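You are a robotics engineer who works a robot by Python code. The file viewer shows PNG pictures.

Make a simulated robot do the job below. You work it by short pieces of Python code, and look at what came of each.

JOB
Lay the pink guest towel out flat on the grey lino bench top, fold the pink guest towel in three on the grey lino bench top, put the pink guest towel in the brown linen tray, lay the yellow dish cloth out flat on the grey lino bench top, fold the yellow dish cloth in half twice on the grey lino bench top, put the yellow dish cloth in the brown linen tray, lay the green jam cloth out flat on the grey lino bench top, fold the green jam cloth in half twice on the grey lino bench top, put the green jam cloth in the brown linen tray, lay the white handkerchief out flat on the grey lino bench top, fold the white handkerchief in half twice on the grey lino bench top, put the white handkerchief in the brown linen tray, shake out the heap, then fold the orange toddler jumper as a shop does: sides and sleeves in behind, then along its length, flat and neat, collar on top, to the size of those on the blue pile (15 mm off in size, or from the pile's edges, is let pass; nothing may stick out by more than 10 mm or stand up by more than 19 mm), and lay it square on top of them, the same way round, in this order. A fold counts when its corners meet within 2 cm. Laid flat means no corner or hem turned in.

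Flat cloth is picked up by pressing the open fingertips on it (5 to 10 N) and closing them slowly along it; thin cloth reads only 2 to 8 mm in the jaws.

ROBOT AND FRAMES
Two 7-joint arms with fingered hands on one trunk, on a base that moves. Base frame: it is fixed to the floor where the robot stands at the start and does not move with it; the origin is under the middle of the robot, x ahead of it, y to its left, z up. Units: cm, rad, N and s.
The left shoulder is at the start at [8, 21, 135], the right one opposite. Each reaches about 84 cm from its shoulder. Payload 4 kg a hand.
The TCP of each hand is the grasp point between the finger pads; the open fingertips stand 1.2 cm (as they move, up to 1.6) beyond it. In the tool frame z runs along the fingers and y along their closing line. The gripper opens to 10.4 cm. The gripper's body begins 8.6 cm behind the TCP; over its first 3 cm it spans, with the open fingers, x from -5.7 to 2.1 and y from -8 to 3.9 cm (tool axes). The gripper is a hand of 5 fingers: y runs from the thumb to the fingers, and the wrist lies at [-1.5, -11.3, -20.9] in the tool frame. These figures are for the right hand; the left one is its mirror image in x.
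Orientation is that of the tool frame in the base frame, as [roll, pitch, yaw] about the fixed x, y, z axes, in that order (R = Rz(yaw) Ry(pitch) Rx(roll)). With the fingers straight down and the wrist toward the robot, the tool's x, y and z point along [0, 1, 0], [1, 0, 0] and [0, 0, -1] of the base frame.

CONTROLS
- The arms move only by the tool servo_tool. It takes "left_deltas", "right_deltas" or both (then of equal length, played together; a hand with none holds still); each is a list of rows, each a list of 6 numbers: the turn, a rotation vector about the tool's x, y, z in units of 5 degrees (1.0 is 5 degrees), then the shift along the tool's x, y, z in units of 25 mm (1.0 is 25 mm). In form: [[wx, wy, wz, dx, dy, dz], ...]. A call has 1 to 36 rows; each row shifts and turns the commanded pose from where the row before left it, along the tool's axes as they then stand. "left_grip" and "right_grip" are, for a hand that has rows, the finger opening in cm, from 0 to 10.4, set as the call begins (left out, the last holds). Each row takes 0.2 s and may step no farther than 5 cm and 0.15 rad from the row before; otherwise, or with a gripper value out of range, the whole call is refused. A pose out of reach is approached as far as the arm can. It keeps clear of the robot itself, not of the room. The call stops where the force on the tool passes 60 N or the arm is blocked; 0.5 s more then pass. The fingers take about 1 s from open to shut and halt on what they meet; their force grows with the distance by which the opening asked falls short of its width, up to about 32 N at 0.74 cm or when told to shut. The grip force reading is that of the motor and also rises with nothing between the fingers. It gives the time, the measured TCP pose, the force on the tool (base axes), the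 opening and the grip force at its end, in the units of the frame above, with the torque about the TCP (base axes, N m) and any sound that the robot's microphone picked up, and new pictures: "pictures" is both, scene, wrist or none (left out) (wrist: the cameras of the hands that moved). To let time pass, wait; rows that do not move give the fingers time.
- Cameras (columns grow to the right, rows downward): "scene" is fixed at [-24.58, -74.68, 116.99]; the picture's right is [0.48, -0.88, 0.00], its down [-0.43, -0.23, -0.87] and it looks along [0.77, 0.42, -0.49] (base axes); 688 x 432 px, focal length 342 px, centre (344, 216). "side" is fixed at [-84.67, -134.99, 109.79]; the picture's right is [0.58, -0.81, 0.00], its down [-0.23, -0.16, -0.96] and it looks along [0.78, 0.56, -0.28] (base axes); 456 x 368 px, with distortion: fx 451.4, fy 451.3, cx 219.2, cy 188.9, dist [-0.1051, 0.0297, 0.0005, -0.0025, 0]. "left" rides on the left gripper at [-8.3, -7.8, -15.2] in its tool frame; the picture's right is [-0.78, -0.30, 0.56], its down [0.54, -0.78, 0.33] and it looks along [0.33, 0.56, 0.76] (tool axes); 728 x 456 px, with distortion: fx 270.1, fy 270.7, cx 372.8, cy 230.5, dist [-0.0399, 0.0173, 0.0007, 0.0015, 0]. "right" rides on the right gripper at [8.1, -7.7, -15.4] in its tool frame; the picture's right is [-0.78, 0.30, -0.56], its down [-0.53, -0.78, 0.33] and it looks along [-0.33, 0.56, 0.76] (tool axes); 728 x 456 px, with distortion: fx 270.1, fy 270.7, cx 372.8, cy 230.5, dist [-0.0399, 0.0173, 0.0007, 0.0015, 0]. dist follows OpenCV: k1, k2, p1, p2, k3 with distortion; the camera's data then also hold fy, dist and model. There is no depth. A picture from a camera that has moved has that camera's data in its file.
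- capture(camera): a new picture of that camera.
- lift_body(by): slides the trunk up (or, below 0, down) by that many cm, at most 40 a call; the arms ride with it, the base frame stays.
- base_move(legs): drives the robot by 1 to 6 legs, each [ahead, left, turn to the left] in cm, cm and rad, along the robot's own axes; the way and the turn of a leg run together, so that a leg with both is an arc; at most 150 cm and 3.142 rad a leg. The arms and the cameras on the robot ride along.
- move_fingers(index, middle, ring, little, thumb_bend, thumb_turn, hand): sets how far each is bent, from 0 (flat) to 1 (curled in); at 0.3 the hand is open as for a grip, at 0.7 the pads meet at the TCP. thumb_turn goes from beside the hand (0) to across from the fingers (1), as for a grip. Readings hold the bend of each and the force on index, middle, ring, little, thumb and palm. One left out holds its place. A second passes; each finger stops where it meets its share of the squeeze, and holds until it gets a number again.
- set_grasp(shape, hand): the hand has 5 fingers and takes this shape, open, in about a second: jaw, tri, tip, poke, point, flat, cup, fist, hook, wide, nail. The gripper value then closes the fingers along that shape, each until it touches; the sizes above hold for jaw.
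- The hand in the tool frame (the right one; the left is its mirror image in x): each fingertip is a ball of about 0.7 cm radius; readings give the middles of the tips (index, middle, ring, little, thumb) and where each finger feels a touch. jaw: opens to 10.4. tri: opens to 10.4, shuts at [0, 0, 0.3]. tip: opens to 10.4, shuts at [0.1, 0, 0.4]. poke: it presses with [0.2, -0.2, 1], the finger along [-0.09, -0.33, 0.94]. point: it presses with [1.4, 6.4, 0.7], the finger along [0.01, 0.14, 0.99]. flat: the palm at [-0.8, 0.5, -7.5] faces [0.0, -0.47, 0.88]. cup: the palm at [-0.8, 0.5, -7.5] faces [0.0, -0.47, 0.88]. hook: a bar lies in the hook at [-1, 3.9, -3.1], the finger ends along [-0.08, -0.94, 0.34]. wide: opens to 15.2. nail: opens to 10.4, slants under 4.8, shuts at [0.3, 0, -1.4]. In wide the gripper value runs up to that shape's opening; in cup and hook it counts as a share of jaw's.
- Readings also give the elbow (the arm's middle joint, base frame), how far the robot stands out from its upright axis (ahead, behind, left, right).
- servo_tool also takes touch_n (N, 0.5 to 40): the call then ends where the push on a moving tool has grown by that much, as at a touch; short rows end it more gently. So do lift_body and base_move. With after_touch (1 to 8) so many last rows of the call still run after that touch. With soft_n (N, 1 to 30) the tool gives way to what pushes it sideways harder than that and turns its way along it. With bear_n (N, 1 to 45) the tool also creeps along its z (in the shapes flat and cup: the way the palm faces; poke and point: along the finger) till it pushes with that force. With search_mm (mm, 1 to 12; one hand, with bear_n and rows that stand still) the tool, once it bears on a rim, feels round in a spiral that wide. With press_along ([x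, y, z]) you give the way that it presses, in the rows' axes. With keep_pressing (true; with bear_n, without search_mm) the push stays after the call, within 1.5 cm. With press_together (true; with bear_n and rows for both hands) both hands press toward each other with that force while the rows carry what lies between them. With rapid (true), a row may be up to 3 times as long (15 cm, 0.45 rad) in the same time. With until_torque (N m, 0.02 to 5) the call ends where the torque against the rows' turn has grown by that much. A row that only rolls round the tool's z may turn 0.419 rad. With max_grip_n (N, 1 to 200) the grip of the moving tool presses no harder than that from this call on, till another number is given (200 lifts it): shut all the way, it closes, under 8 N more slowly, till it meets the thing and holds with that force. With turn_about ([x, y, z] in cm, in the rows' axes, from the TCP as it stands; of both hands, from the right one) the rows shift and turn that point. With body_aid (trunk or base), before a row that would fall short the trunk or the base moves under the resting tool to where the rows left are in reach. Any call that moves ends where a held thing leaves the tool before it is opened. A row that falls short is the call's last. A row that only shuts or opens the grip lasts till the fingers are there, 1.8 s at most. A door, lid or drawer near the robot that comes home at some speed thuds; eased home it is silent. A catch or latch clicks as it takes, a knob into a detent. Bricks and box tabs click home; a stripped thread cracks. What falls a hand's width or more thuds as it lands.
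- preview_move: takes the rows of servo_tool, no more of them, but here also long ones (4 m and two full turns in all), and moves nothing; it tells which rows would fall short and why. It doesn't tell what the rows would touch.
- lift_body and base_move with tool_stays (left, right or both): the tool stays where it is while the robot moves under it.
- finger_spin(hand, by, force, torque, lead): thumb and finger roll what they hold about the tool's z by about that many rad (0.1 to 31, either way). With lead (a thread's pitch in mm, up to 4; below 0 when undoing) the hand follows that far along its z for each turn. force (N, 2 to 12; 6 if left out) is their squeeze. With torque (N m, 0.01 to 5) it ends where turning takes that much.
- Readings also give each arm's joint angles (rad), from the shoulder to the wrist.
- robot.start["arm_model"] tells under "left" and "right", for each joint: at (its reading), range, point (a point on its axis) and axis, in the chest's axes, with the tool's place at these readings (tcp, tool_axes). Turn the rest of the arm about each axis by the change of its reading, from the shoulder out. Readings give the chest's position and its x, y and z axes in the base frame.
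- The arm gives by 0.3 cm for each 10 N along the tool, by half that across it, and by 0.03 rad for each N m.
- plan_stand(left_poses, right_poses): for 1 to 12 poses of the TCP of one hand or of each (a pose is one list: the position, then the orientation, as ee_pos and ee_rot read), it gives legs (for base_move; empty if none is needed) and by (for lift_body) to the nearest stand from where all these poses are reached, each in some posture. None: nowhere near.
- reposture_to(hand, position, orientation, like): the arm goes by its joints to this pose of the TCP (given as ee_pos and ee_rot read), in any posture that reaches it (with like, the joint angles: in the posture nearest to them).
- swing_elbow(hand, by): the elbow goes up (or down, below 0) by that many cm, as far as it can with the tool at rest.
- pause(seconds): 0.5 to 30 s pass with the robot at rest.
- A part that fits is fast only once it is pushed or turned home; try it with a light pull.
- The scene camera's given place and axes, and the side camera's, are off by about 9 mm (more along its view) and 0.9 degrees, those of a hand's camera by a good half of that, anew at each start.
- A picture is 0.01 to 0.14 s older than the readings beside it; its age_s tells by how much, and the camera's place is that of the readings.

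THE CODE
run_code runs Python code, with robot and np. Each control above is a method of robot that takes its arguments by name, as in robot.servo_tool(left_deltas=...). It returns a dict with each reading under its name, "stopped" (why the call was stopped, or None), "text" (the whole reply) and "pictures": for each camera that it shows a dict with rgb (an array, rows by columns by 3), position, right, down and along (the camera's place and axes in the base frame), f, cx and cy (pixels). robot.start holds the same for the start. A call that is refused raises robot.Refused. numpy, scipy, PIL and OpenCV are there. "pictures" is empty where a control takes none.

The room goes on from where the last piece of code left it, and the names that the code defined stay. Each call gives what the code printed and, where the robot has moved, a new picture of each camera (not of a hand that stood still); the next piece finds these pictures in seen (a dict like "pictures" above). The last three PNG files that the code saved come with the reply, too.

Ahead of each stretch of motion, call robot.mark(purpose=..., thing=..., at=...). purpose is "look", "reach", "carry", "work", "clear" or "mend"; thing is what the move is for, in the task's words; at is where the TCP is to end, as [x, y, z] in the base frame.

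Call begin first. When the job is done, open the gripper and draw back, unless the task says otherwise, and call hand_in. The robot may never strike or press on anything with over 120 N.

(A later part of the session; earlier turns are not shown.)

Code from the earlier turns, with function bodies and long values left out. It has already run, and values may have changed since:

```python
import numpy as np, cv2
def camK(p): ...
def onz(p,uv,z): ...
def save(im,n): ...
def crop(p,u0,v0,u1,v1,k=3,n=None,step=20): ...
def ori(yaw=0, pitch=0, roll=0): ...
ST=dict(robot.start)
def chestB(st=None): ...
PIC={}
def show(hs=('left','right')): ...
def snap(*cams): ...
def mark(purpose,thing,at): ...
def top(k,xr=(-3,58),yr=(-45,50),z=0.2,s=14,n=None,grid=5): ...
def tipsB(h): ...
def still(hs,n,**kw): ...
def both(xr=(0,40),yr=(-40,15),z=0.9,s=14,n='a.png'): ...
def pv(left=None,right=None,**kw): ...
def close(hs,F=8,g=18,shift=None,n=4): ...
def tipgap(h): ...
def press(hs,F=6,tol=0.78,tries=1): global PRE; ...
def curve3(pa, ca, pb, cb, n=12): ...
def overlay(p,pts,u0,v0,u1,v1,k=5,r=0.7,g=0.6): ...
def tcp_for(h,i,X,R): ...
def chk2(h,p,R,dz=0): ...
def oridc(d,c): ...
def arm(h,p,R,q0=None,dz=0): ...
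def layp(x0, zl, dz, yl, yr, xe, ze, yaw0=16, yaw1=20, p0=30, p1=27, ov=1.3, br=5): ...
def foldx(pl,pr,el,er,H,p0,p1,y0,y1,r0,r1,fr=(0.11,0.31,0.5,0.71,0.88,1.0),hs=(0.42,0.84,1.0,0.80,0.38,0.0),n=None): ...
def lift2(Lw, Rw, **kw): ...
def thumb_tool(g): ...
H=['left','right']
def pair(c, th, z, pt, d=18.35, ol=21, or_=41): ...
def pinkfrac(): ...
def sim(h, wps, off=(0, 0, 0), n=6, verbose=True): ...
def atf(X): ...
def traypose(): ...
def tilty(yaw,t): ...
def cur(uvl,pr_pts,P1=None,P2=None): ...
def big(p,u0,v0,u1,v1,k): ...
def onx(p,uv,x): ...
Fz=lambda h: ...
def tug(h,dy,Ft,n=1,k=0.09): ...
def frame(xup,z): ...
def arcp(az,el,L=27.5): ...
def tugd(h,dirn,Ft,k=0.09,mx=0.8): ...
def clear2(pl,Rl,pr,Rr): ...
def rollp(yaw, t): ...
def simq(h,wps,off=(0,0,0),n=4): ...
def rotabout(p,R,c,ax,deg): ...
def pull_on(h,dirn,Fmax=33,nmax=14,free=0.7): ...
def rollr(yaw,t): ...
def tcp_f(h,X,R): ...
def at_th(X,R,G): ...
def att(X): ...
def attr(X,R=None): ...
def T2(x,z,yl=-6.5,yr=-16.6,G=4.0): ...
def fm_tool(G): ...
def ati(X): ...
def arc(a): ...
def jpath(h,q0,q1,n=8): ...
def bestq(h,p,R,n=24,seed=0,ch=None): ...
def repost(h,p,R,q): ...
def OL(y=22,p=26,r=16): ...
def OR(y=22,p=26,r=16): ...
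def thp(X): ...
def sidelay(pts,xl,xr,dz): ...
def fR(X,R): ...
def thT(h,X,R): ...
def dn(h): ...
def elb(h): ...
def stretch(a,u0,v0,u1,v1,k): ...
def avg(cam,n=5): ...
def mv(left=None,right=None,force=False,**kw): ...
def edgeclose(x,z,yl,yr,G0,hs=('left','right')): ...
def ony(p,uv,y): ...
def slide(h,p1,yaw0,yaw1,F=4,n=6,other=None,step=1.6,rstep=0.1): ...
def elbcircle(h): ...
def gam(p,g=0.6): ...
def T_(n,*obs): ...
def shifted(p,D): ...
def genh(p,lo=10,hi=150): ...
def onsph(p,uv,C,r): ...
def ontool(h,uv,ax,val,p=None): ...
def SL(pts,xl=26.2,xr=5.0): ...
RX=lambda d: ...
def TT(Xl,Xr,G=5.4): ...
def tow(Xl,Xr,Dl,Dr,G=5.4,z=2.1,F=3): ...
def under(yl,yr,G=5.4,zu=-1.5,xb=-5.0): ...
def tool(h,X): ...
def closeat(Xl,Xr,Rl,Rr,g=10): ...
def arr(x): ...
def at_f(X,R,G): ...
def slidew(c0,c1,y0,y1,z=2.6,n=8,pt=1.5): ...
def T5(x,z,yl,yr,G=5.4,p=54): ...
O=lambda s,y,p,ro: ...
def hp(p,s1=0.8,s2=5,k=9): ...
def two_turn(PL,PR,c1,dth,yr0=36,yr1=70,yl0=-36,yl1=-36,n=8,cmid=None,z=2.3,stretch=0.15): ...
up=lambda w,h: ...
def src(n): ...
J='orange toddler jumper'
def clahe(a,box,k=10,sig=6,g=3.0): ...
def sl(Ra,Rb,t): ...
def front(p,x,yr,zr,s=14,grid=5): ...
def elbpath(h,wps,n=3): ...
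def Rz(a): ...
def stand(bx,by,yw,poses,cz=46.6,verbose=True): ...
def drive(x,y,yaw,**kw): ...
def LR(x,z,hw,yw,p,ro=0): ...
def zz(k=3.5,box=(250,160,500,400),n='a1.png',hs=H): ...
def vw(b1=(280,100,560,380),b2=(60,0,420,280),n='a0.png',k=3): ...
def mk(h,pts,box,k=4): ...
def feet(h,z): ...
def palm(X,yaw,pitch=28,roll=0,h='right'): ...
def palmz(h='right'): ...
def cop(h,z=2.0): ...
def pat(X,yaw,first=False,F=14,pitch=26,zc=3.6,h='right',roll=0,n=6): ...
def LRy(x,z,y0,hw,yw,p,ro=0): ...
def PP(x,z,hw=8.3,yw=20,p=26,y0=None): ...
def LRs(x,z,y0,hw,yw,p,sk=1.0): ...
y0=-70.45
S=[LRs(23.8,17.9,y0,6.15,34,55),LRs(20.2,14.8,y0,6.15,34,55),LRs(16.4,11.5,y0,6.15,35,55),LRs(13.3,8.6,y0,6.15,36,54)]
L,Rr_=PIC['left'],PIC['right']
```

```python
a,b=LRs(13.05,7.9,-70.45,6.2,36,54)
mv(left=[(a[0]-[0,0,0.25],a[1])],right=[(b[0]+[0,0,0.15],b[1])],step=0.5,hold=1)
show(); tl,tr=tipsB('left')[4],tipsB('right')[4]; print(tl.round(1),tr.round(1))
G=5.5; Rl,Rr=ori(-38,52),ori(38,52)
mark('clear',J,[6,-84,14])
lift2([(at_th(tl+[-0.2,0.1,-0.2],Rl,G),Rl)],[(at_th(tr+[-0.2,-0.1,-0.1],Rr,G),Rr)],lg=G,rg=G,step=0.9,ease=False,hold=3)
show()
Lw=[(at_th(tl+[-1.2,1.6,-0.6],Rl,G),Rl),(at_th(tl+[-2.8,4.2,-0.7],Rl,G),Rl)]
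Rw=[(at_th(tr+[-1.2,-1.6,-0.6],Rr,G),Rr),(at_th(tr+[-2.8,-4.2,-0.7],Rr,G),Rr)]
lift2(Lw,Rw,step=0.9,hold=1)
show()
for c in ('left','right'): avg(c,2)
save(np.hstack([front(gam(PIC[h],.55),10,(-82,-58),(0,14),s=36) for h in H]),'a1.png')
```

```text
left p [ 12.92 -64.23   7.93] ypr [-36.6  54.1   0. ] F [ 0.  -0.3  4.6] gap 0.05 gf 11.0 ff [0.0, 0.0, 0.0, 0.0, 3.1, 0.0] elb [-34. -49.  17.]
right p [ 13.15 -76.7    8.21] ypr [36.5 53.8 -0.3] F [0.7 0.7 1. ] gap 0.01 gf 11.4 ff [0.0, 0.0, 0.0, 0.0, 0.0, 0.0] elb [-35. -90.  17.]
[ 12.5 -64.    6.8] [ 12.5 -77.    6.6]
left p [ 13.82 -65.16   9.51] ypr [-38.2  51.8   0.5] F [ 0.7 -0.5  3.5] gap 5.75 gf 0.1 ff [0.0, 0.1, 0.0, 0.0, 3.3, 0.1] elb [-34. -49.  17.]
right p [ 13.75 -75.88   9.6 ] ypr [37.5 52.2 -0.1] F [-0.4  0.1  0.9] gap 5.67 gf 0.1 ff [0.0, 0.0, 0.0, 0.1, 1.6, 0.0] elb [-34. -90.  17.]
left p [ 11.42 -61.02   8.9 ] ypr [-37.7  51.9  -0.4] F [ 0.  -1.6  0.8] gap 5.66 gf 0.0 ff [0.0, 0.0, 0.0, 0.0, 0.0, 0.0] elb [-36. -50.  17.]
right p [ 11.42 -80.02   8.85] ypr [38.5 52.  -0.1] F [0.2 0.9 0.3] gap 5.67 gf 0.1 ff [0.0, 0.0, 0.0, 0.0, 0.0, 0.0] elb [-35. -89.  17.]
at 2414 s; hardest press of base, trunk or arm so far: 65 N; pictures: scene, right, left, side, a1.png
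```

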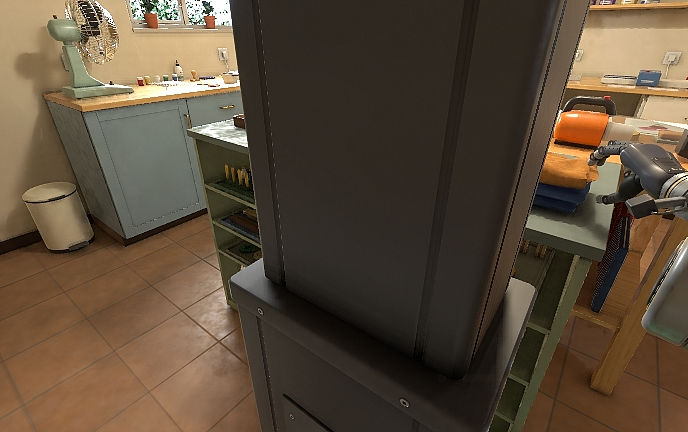

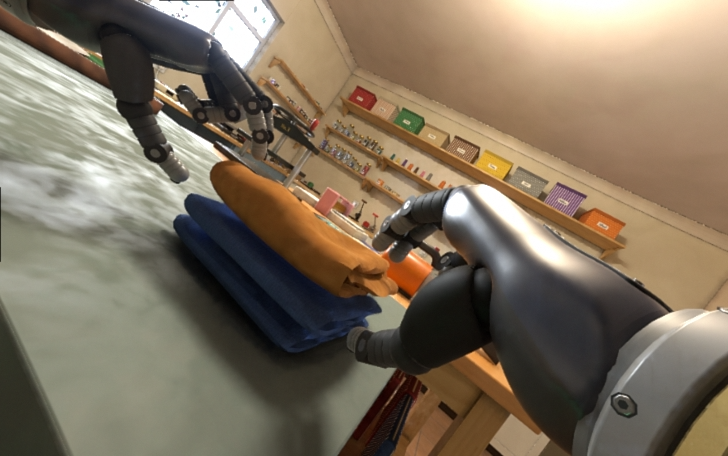

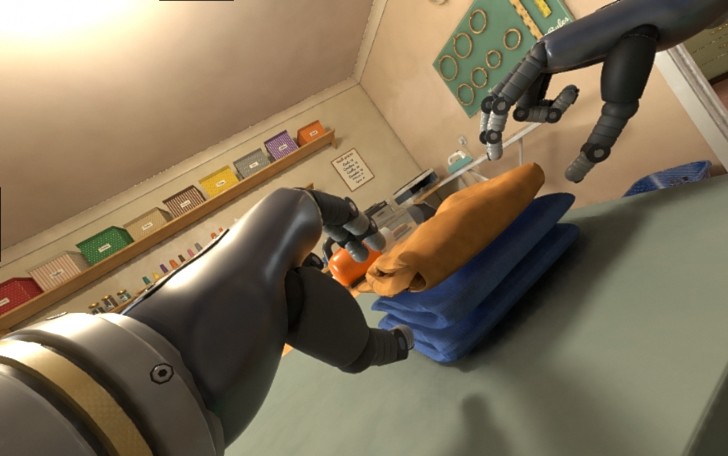

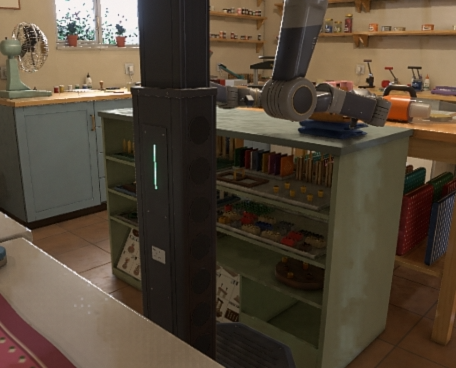

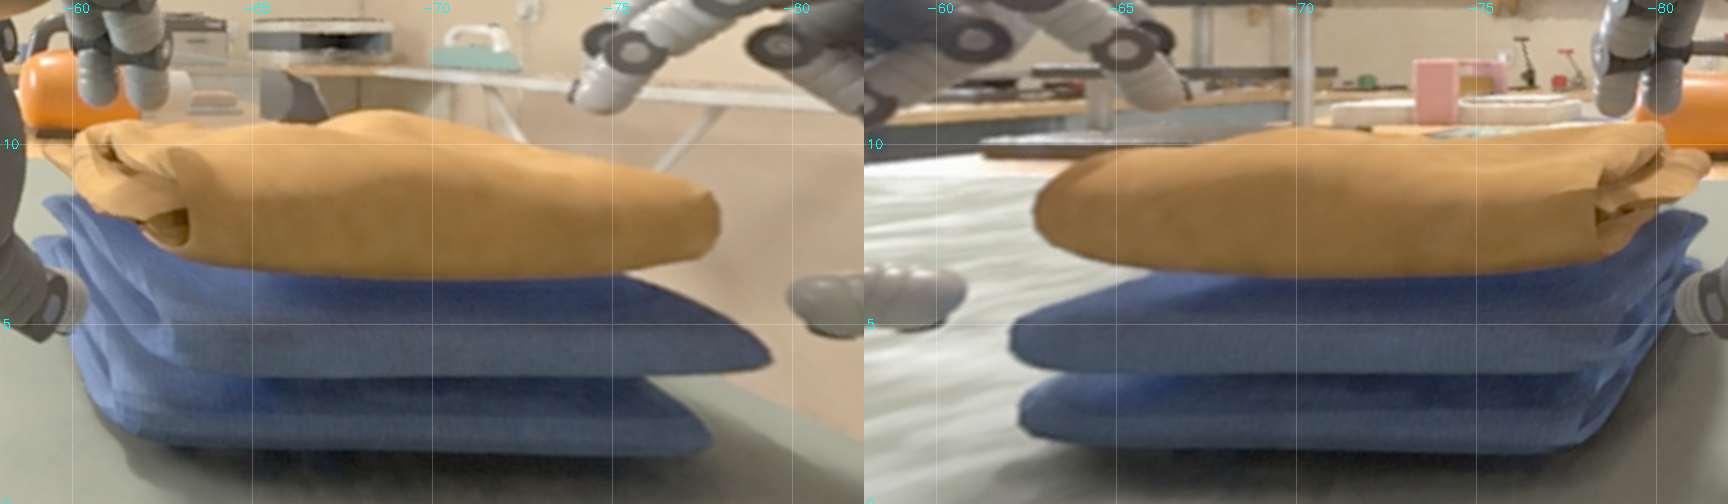

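```python
mark('mend',J,[29,-78,18])
mv(left=[([12,-58.5,14],ori(-38,40)),([20,-58,18.5],ori(-45,22)),([28,-59,19],ori(-52,10))],right=[([12,-82.5,14],ori(38,40)),([20,-83,18.5],ori(45,22)),([28,-82,19],ori(52,10))],lg=3.5,rg=3.5,step=3,hold=1)
show()
for c in ('left','right','side'): avg(c,4)
both(xr=(4,38),yr=(-85,-55),z=8,s=24,n='a0.png')
save(crop(gam(PIC['side'],.7),285,95,395,150,k=12,step=10),'a1.png')
```

```text
left p [ 27.78 -58.77  18.81] ypr [-52.2  10.   -0.1] F [0.5 0.3 0.7] gap 3.57 gf 0.0 ff [0.0, 0.0, 0.1, 0.0, 0.0, 0.0] elb [ -9. -43.  27.]
right p [ 27.86 -81.88  18.79] ypr [52.1  9.8  0.3] F [ 0.6  0.1 -0.1] gap 3.27 gf 0.1 ff [0.0, 0.1, 0.0, 0.0, 0.0, 0.0] elb [ -8. -94.  27.]
at 2416 s; hardest press of base, trunk or arm so far: 65 N; pictures: scene, right, left, side, a0.png, a1.png
```

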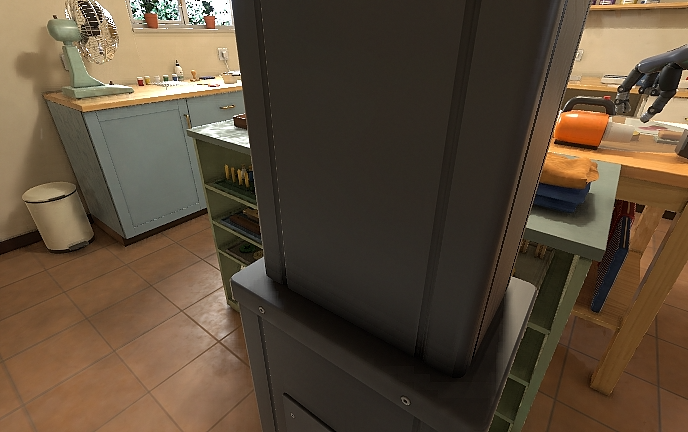

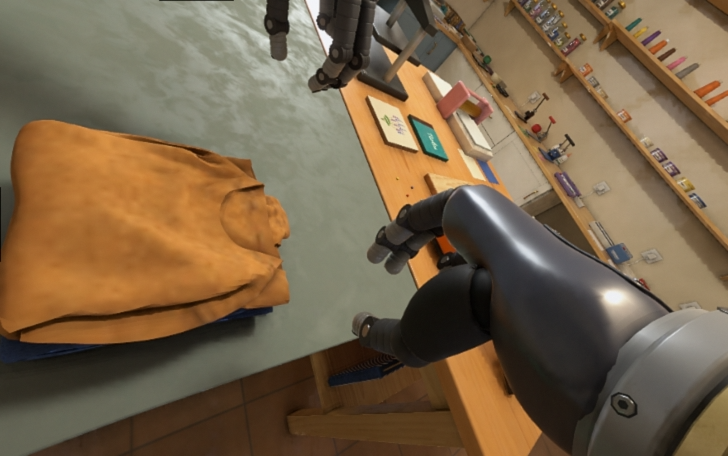

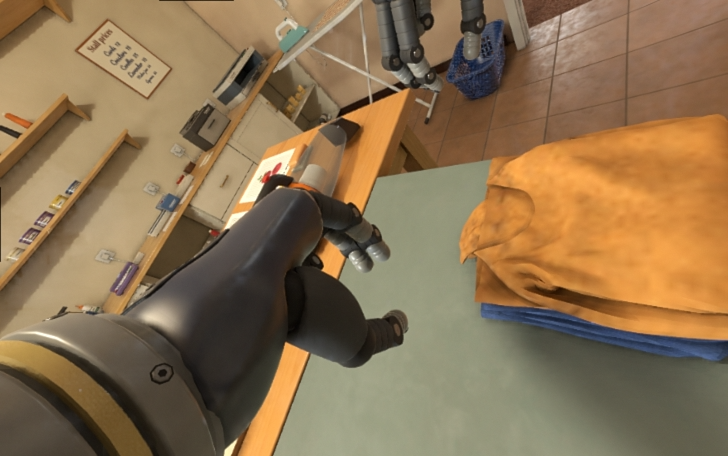

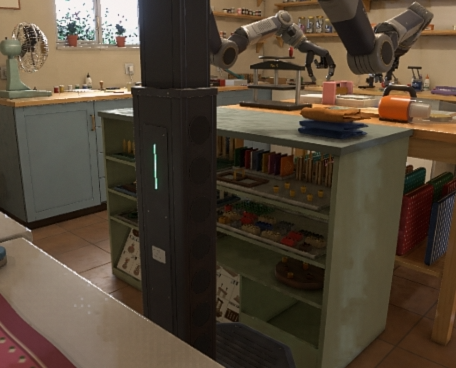

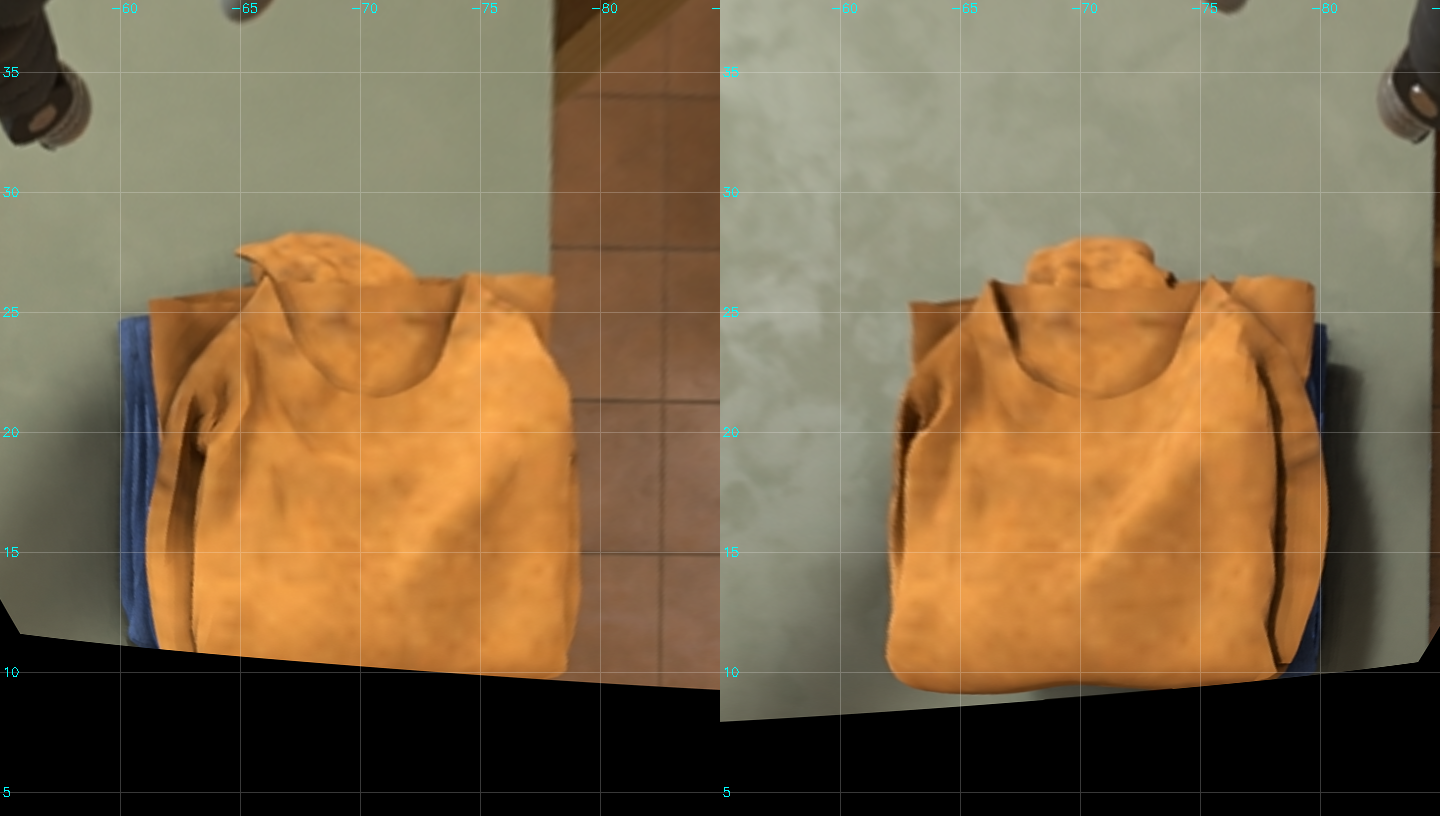

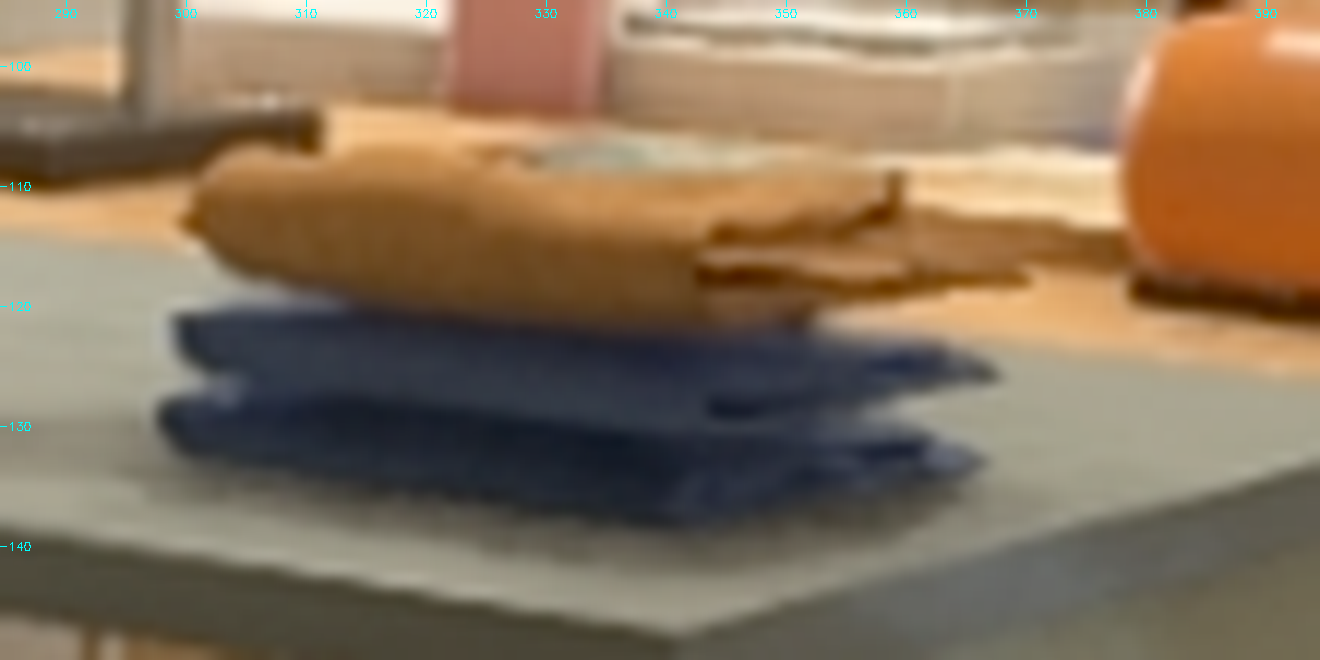

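```python
L,Rr_=PIC['left'],PIC['right']; J_L17,J_R17=L,Rr_
save(np.hstack([crop(gam(L,.7),445,145,565,325,k=6,step=10),crop(gam(Rr_,.7),195,145,315,325,k=6,step=10)]),'a0.png')
print(camK(L)[3].round(1),camK(Rr_)[3].round(1))
```

```text
[ 15.5 -55.9  33.2] [ 15.1 -84.8  32.5]
at 2416 s; hardest press of base, trunk or arm so far: 65 N; pictures: a0.png
```

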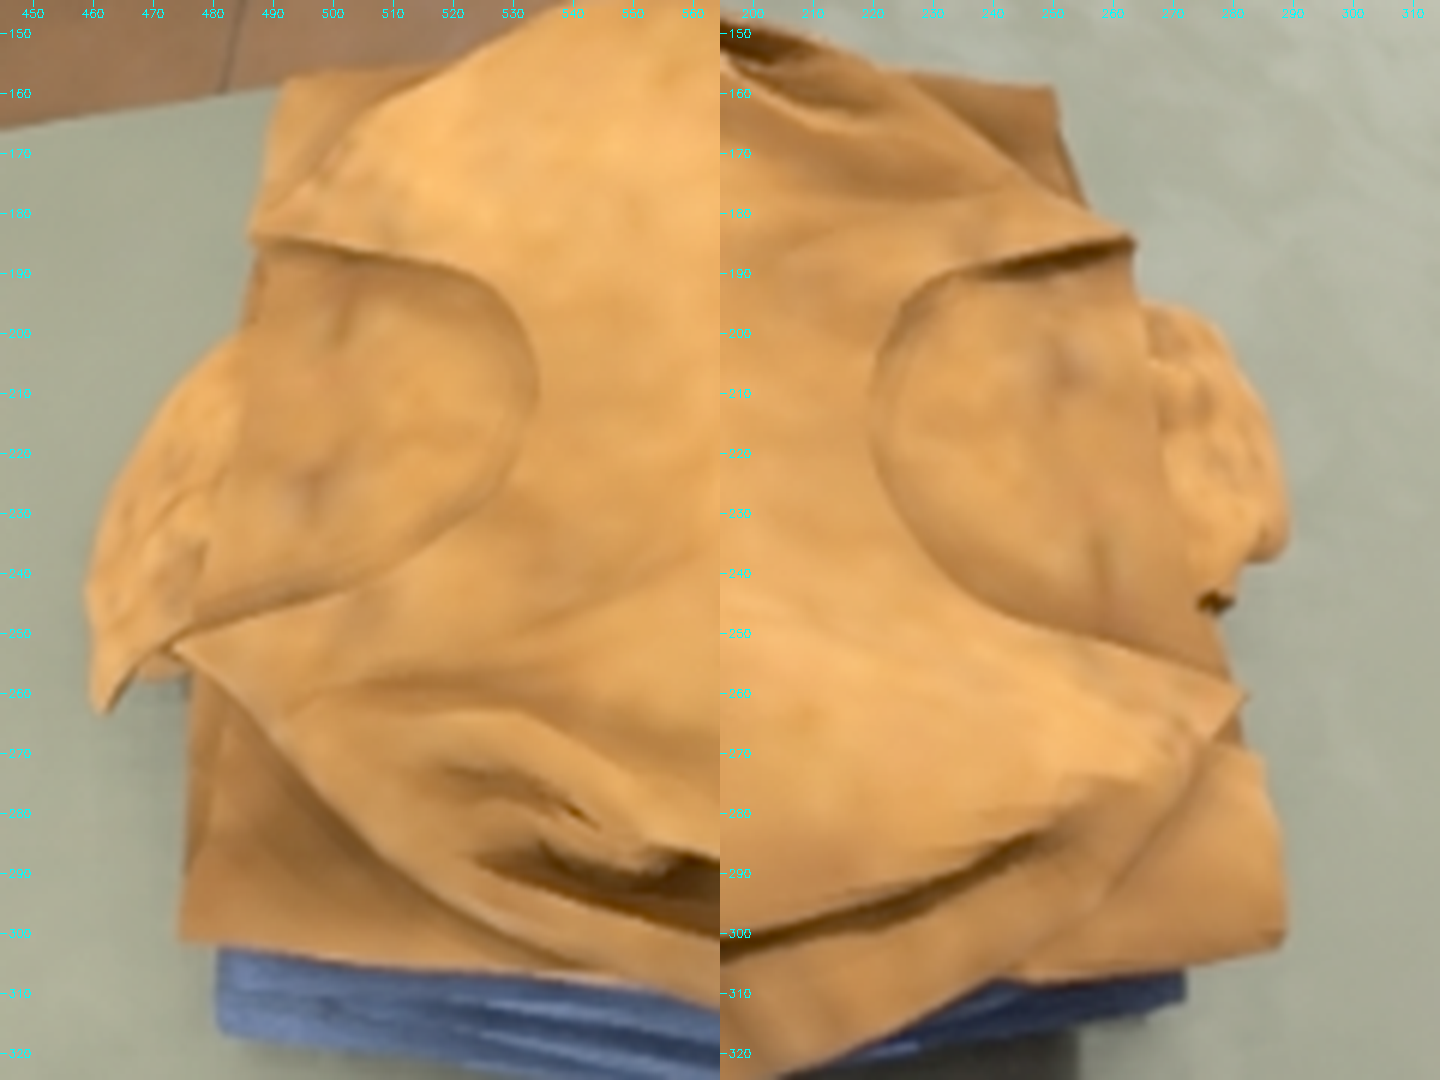

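```python
QN={h:ST[h+'_joint angles'] for h in H}
stand(-29.5,-69.6,0,[('left',[35,-54,8],ori(-85,12)),('right',[35,-86,9],ori(85,12)),('right',[28,-69,6],ori(10,0)),('left',[28,-69,6],ori(-10,0))])
mark('mend',J,[35,-54,8])
c,_=chestB(); drive(-29.5,c[1],0)
mv(left=[([35.5,-54.5,14],ori(-72,12)),([35,-54,8],ori(-85,14))],right=[([35.5,-84.5,15],ori(70,12)),([35,-86,9],ori(84,14))],step=3,hold=1)
show()
for c in ('left','right'): avg(c,4)
L,Rr_=PIC['left'],PIC['right']; J_L18,J_R18=L,Rr_
print(camK(L)[3].round(1),camK(Rr_)[3].round(1))
save(np.hstack([crop(gam(L,.65),380,90,600,310,k=4,step=10),crop(gam(Rr_,.65),150,90,370,310,k=4,step=10)]),'a0.png')
```

```text
(-29.5, -69.6, 0)
   ('left', 0.97, 0.0, 4, np.float64(61.1), [35.0, 26.0, -12.0])
   ('right', 0.84, 0.0, 4, np.float64(60.9), [35.0, -26.0, -12.0])
   ('right', 0.0, 0.88, 6, np.float64(47.0), [21.0, -17.0, -27.0])
   ('left', 0.0, 0.87, 6, np.float64(46.6), [20.0, 17.0, -27.0])
base None [-29.5 -69.7  46.6] 0.0
PREVIEW: left hand would fall short: row 5, 6 (row 5: joint 4 at its end (1 is at the shoulder); short by 0.5 cm and 0.017 rad; the last pose is in reach with the trunk moved by -5.0 cm; with body_aid the robot looks for a place from which the rows are in reach)
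right hand would fall short: row 6 (row 6: joint 4 at its end (1 is at the shoulder); short by 1.2 cm and 0.035 rad; the last pose is in reach with the trunk moved by -5.0 cm; with body_aid the robot looks for a place from which the rows are in reach)
Traceback (most recent call last):
  File "code801", line 5, in <module>
    mv(left=[([35.5,-54.5,14],ori(-72,12)),([35,-54,8],ori(-85,14))],right=[([35.5,-84.5,15],ori(70,12)),([35,-86,9],ori(84,14))],step=3,hold=1)
    ~~^^^^^^^^^^^^^^^^^^^^^^^^^^^^^^^^^^^^^^^^^^^^^^^^^^^^^^^^^^^^^^^^^^^^^^^^^^^^^^^^^^^^^^^^^^^^^^^^^^^^^^^^^^^^^^^^^^^^^^^^^^^^^^^^^^^^^^^^^^
  File "code452", line 6, in mv
    if not pv(left,right,**kw): raise Stop('out of reach')
                                ^^^^^^^^^^^^^^^^^^^^^^^^^^
Stop: out of reach
at 2418 s; hardest press of base, trunk or arm so far: 65 N; pictures: scene, right, left, side
```

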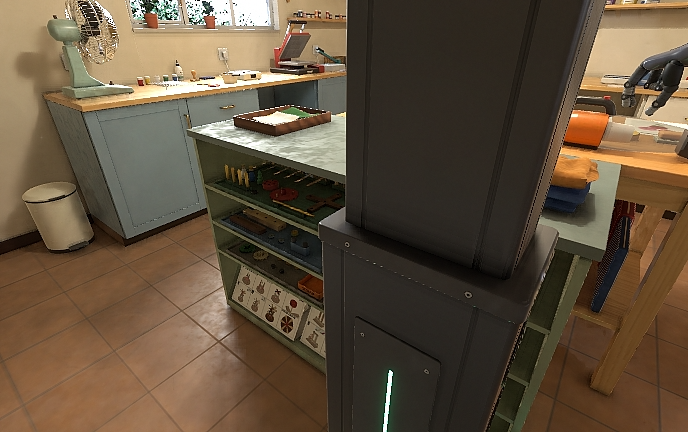

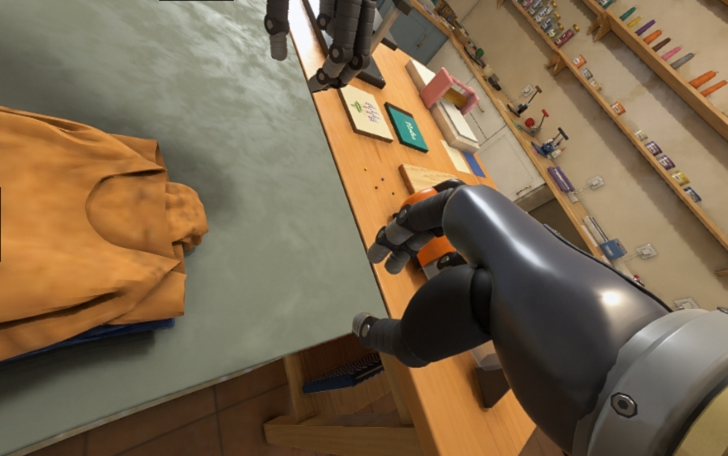

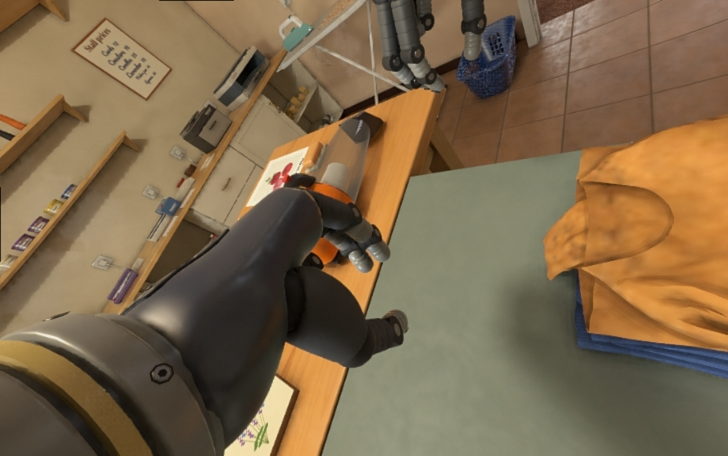

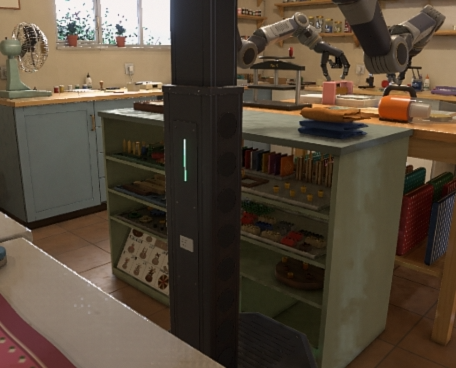

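```python
for c in ('left','right'): avg(c,6)
L,Rr_=PIC['left'],PIC['right']; J_L18,J_R18=L,Rr_
print(camK(L)[3].round(1),camK(Rr_)[3].round(1))
save(np.hstack([crop(clahe(gam(L,.7)) if False else gam(L,.8),530,175,630,305,k=8,step=10),crop(gam(Rr_,.8),125,150,225,280,k=8,step=10)]),'a0.png')
```

```text
[ 24.4 -56.6  33.1] [ 23.7 -85.5  32.4]
at 2418 s; hardest press of base, trunk or arm so far: 65 N; pictures: a0.png
```

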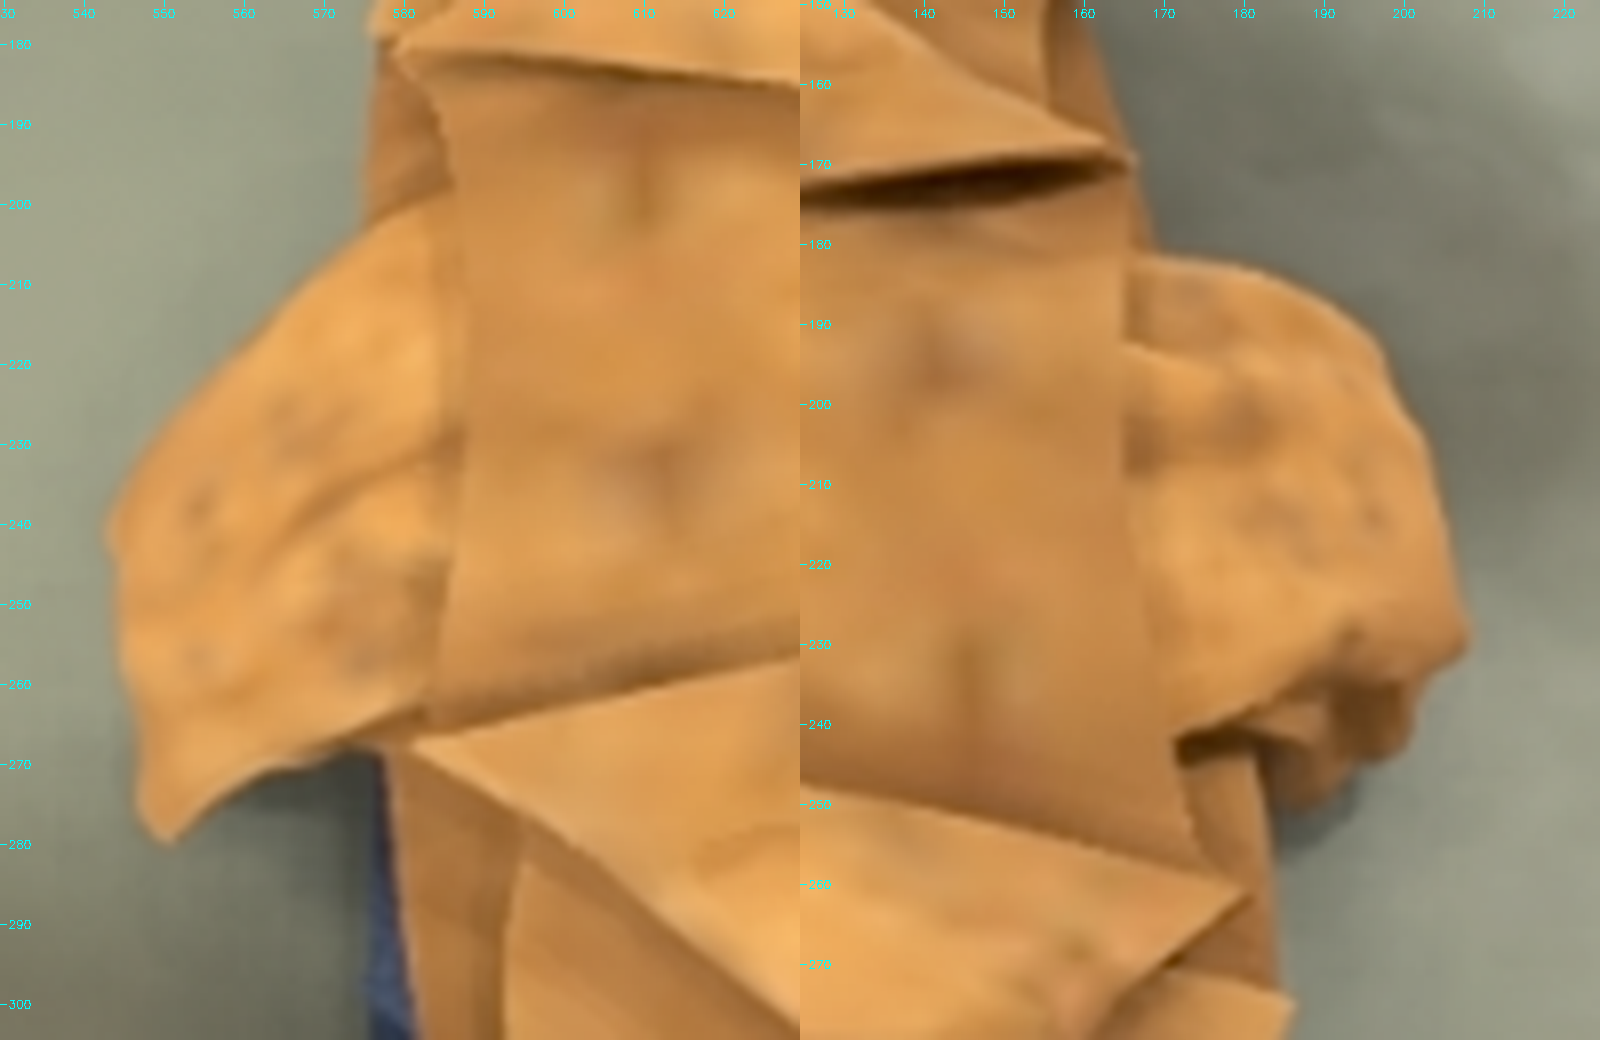

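```python
import time, inspect
show(H)
```

```text
left p [ 36.77 -59.69  19.03] ypr [-52.8  10.1  -0.1] F [-0.6  0.5 -0.5] gap 3.57 gf 0.0 ff [0.1, 0.0, 0.0, 0.0, 0.1, 0.1] elb [  1. -44.  27.]
right p [ 36.48 -82.82  18.9 ] ypr [51.3  9.9  0.2] F [-0.1 -0.3 -0.6] gap 3.27 gf 0.1 ff [0.0, 0.0, 0.1, 0.0, 0.0, 0.0] elb [  1. -94.  26.]
at 2418 s; hardest press of base, trunk or arm so far: 65 N; pictures: none, as the robot has not moved
```

```python
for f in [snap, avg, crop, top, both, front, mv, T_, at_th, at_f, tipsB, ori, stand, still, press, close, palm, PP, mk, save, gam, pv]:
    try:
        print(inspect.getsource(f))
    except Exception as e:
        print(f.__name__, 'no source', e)
pl=avg('left',5); pr=avg('right',5)
print(type(pl), pl.keys() if hasattr(pl,'keys') else '')
```

```text
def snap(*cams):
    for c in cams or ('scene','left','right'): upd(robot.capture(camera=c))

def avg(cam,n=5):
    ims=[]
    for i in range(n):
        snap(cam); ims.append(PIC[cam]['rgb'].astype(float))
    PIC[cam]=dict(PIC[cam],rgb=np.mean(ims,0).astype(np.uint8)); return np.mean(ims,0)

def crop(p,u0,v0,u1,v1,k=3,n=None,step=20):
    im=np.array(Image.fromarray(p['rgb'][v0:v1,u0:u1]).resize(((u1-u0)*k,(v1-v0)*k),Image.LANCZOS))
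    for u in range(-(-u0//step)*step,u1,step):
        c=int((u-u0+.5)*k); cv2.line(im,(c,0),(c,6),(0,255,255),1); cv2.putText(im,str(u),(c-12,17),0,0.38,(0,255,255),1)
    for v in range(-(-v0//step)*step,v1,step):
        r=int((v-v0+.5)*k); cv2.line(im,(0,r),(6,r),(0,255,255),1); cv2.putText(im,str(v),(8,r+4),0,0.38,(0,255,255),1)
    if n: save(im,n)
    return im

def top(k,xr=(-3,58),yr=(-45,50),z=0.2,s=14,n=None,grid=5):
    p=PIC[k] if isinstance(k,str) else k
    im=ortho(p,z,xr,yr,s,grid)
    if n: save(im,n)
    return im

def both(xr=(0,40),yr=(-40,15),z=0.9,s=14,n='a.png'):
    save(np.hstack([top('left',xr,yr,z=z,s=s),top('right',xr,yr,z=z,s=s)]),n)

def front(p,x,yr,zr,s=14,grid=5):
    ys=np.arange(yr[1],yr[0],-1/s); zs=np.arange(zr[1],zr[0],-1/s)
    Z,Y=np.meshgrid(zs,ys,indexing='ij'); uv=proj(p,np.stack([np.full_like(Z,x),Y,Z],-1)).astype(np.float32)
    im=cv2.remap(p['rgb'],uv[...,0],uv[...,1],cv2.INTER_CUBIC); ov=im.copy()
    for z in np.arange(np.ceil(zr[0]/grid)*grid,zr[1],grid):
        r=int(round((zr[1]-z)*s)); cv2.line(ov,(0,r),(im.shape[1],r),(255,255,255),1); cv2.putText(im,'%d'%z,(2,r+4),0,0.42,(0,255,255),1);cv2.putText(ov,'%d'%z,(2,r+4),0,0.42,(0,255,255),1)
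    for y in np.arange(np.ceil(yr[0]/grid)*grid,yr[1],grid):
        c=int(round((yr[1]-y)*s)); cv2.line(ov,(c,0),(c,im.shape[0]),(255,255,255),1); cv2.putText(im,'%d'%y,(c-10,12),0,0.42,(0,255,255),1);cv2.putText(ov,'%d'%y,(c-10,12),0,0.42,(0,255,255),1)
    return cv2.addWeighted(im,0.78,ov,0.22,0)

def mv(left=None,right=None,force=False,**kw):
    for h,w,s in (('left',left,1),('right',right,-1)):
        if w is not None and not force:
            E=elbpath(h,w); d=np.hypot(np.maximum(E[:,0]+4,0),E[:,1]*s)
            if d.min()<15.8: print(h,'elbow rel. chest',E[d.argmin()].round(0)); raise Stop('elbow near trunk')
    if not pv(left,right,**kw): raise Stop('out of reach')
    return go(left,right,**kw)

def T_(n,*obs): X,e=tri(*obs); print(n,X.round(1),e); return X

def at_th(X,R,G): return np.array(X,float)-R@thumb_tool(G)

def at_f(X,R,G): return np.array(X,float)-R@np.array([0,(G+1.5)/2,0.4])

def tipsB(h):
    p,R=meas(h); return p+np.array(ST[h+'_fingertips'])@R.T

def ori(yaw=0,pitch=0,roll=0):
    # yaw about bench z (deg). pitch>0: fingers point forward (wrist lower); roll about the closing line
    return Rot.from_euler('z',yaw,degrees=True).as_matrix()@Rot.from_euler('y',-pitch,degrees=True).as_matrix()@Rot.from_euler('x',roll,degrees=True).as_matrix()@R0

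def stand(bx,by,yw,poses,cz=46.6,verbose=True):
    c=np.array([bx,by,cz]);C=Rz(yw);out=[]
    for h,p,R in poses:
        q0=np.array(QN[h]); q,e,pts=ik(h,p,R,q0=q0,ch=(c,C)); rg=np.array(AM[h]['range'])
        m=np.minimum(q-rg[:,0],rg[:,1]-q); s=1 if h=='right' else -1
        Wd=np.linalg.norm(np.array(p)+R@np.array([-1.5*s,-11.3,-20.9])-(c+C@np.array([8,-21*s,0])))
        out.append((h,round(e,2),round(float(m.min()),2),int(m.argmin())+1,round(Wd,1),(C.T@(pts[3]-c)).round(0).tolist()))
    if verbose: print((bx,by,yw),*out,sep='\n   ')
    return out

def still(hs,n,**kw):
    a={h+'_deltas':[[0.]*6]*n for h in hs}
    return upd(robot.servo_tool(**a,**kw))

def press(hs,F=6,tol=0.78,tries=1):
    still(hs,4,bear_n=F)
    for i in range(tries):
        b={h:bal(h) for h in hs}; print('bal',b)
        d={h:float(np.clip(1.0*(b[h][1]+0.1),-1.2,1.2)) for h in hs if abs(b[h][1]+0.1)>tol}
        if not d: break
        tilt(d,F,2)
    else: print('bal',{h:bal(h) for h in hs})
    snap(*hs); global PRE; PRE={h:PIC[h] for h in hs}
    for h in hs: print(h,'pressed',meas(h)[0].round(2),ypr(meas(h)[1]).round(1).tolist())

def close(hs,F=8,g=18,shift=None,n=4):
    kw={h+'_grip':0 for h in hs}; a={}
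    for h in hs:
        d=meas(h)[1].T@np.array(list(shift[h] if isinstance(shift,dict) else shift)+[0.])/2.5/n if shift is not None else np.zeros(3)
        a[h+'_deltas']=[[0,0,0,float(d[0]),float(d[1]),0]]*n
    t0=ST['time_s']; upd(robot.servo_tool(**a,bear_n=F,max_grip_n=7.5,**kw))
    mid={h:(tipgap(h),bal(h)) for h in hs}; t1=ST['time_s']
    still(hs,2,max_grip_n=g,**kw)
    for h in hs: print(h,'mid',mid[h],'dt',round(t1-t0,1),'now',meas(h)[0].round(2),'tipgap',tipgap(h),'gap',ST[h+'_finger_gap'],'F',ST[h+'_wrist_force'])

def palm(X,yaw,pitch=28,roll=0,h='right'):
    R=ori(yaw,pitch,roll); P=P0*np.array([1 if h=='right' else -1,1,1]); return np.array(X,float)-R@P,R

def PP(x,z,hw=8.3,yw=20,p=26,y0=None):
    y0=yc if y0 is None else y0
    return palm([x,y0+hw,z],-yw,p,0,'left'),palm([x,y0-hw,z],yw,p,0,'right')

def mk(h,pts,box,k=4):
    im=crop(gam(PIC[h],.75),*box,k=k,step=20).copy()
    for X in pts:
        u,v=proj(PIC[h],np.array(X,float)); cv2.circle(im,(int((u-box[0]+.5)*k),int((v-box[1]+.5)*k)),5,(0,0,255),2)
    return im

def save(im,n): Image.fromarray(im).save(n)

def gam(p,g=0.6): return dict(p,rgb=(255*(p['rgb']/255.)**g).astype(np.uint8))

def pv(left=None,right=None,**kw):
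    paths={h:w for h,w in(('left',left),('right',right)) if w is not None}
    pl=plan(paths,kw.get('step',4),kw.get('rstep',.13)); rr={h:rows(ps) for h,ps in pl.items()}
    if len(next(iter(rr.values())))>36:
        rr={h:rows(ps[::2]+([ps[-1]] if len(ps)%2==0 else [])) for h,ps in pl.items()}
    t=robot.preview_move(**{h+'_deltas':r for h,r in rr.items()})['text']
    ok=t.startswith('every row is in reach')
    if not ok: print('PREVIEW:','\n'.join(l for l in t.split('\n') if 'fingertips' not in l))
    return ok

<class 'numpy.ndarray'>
at 2418 s; hardest press of base, trunk or arm so far: 65 N; pictures: none, as the robot has not moved
```

```python
a=crop(gam(PIC['left'],.8),380,80,660,400,k=3); b=crop(gam(PIC['right'],.8),80,60,360,380,k=3)
save(np.hstack([a,b]),'a.png')
both((4,36),(-86,-54),z=7.5,s=24,n='b.png')
save(np.hstack([PIC['left']['rgb'],PIC['right']['rgb']]),'c.png')
```

```text
at 2418 s; hardest press of base, trunk or arm so far: 65 N; pictures: a.png, b.png, c.png
```

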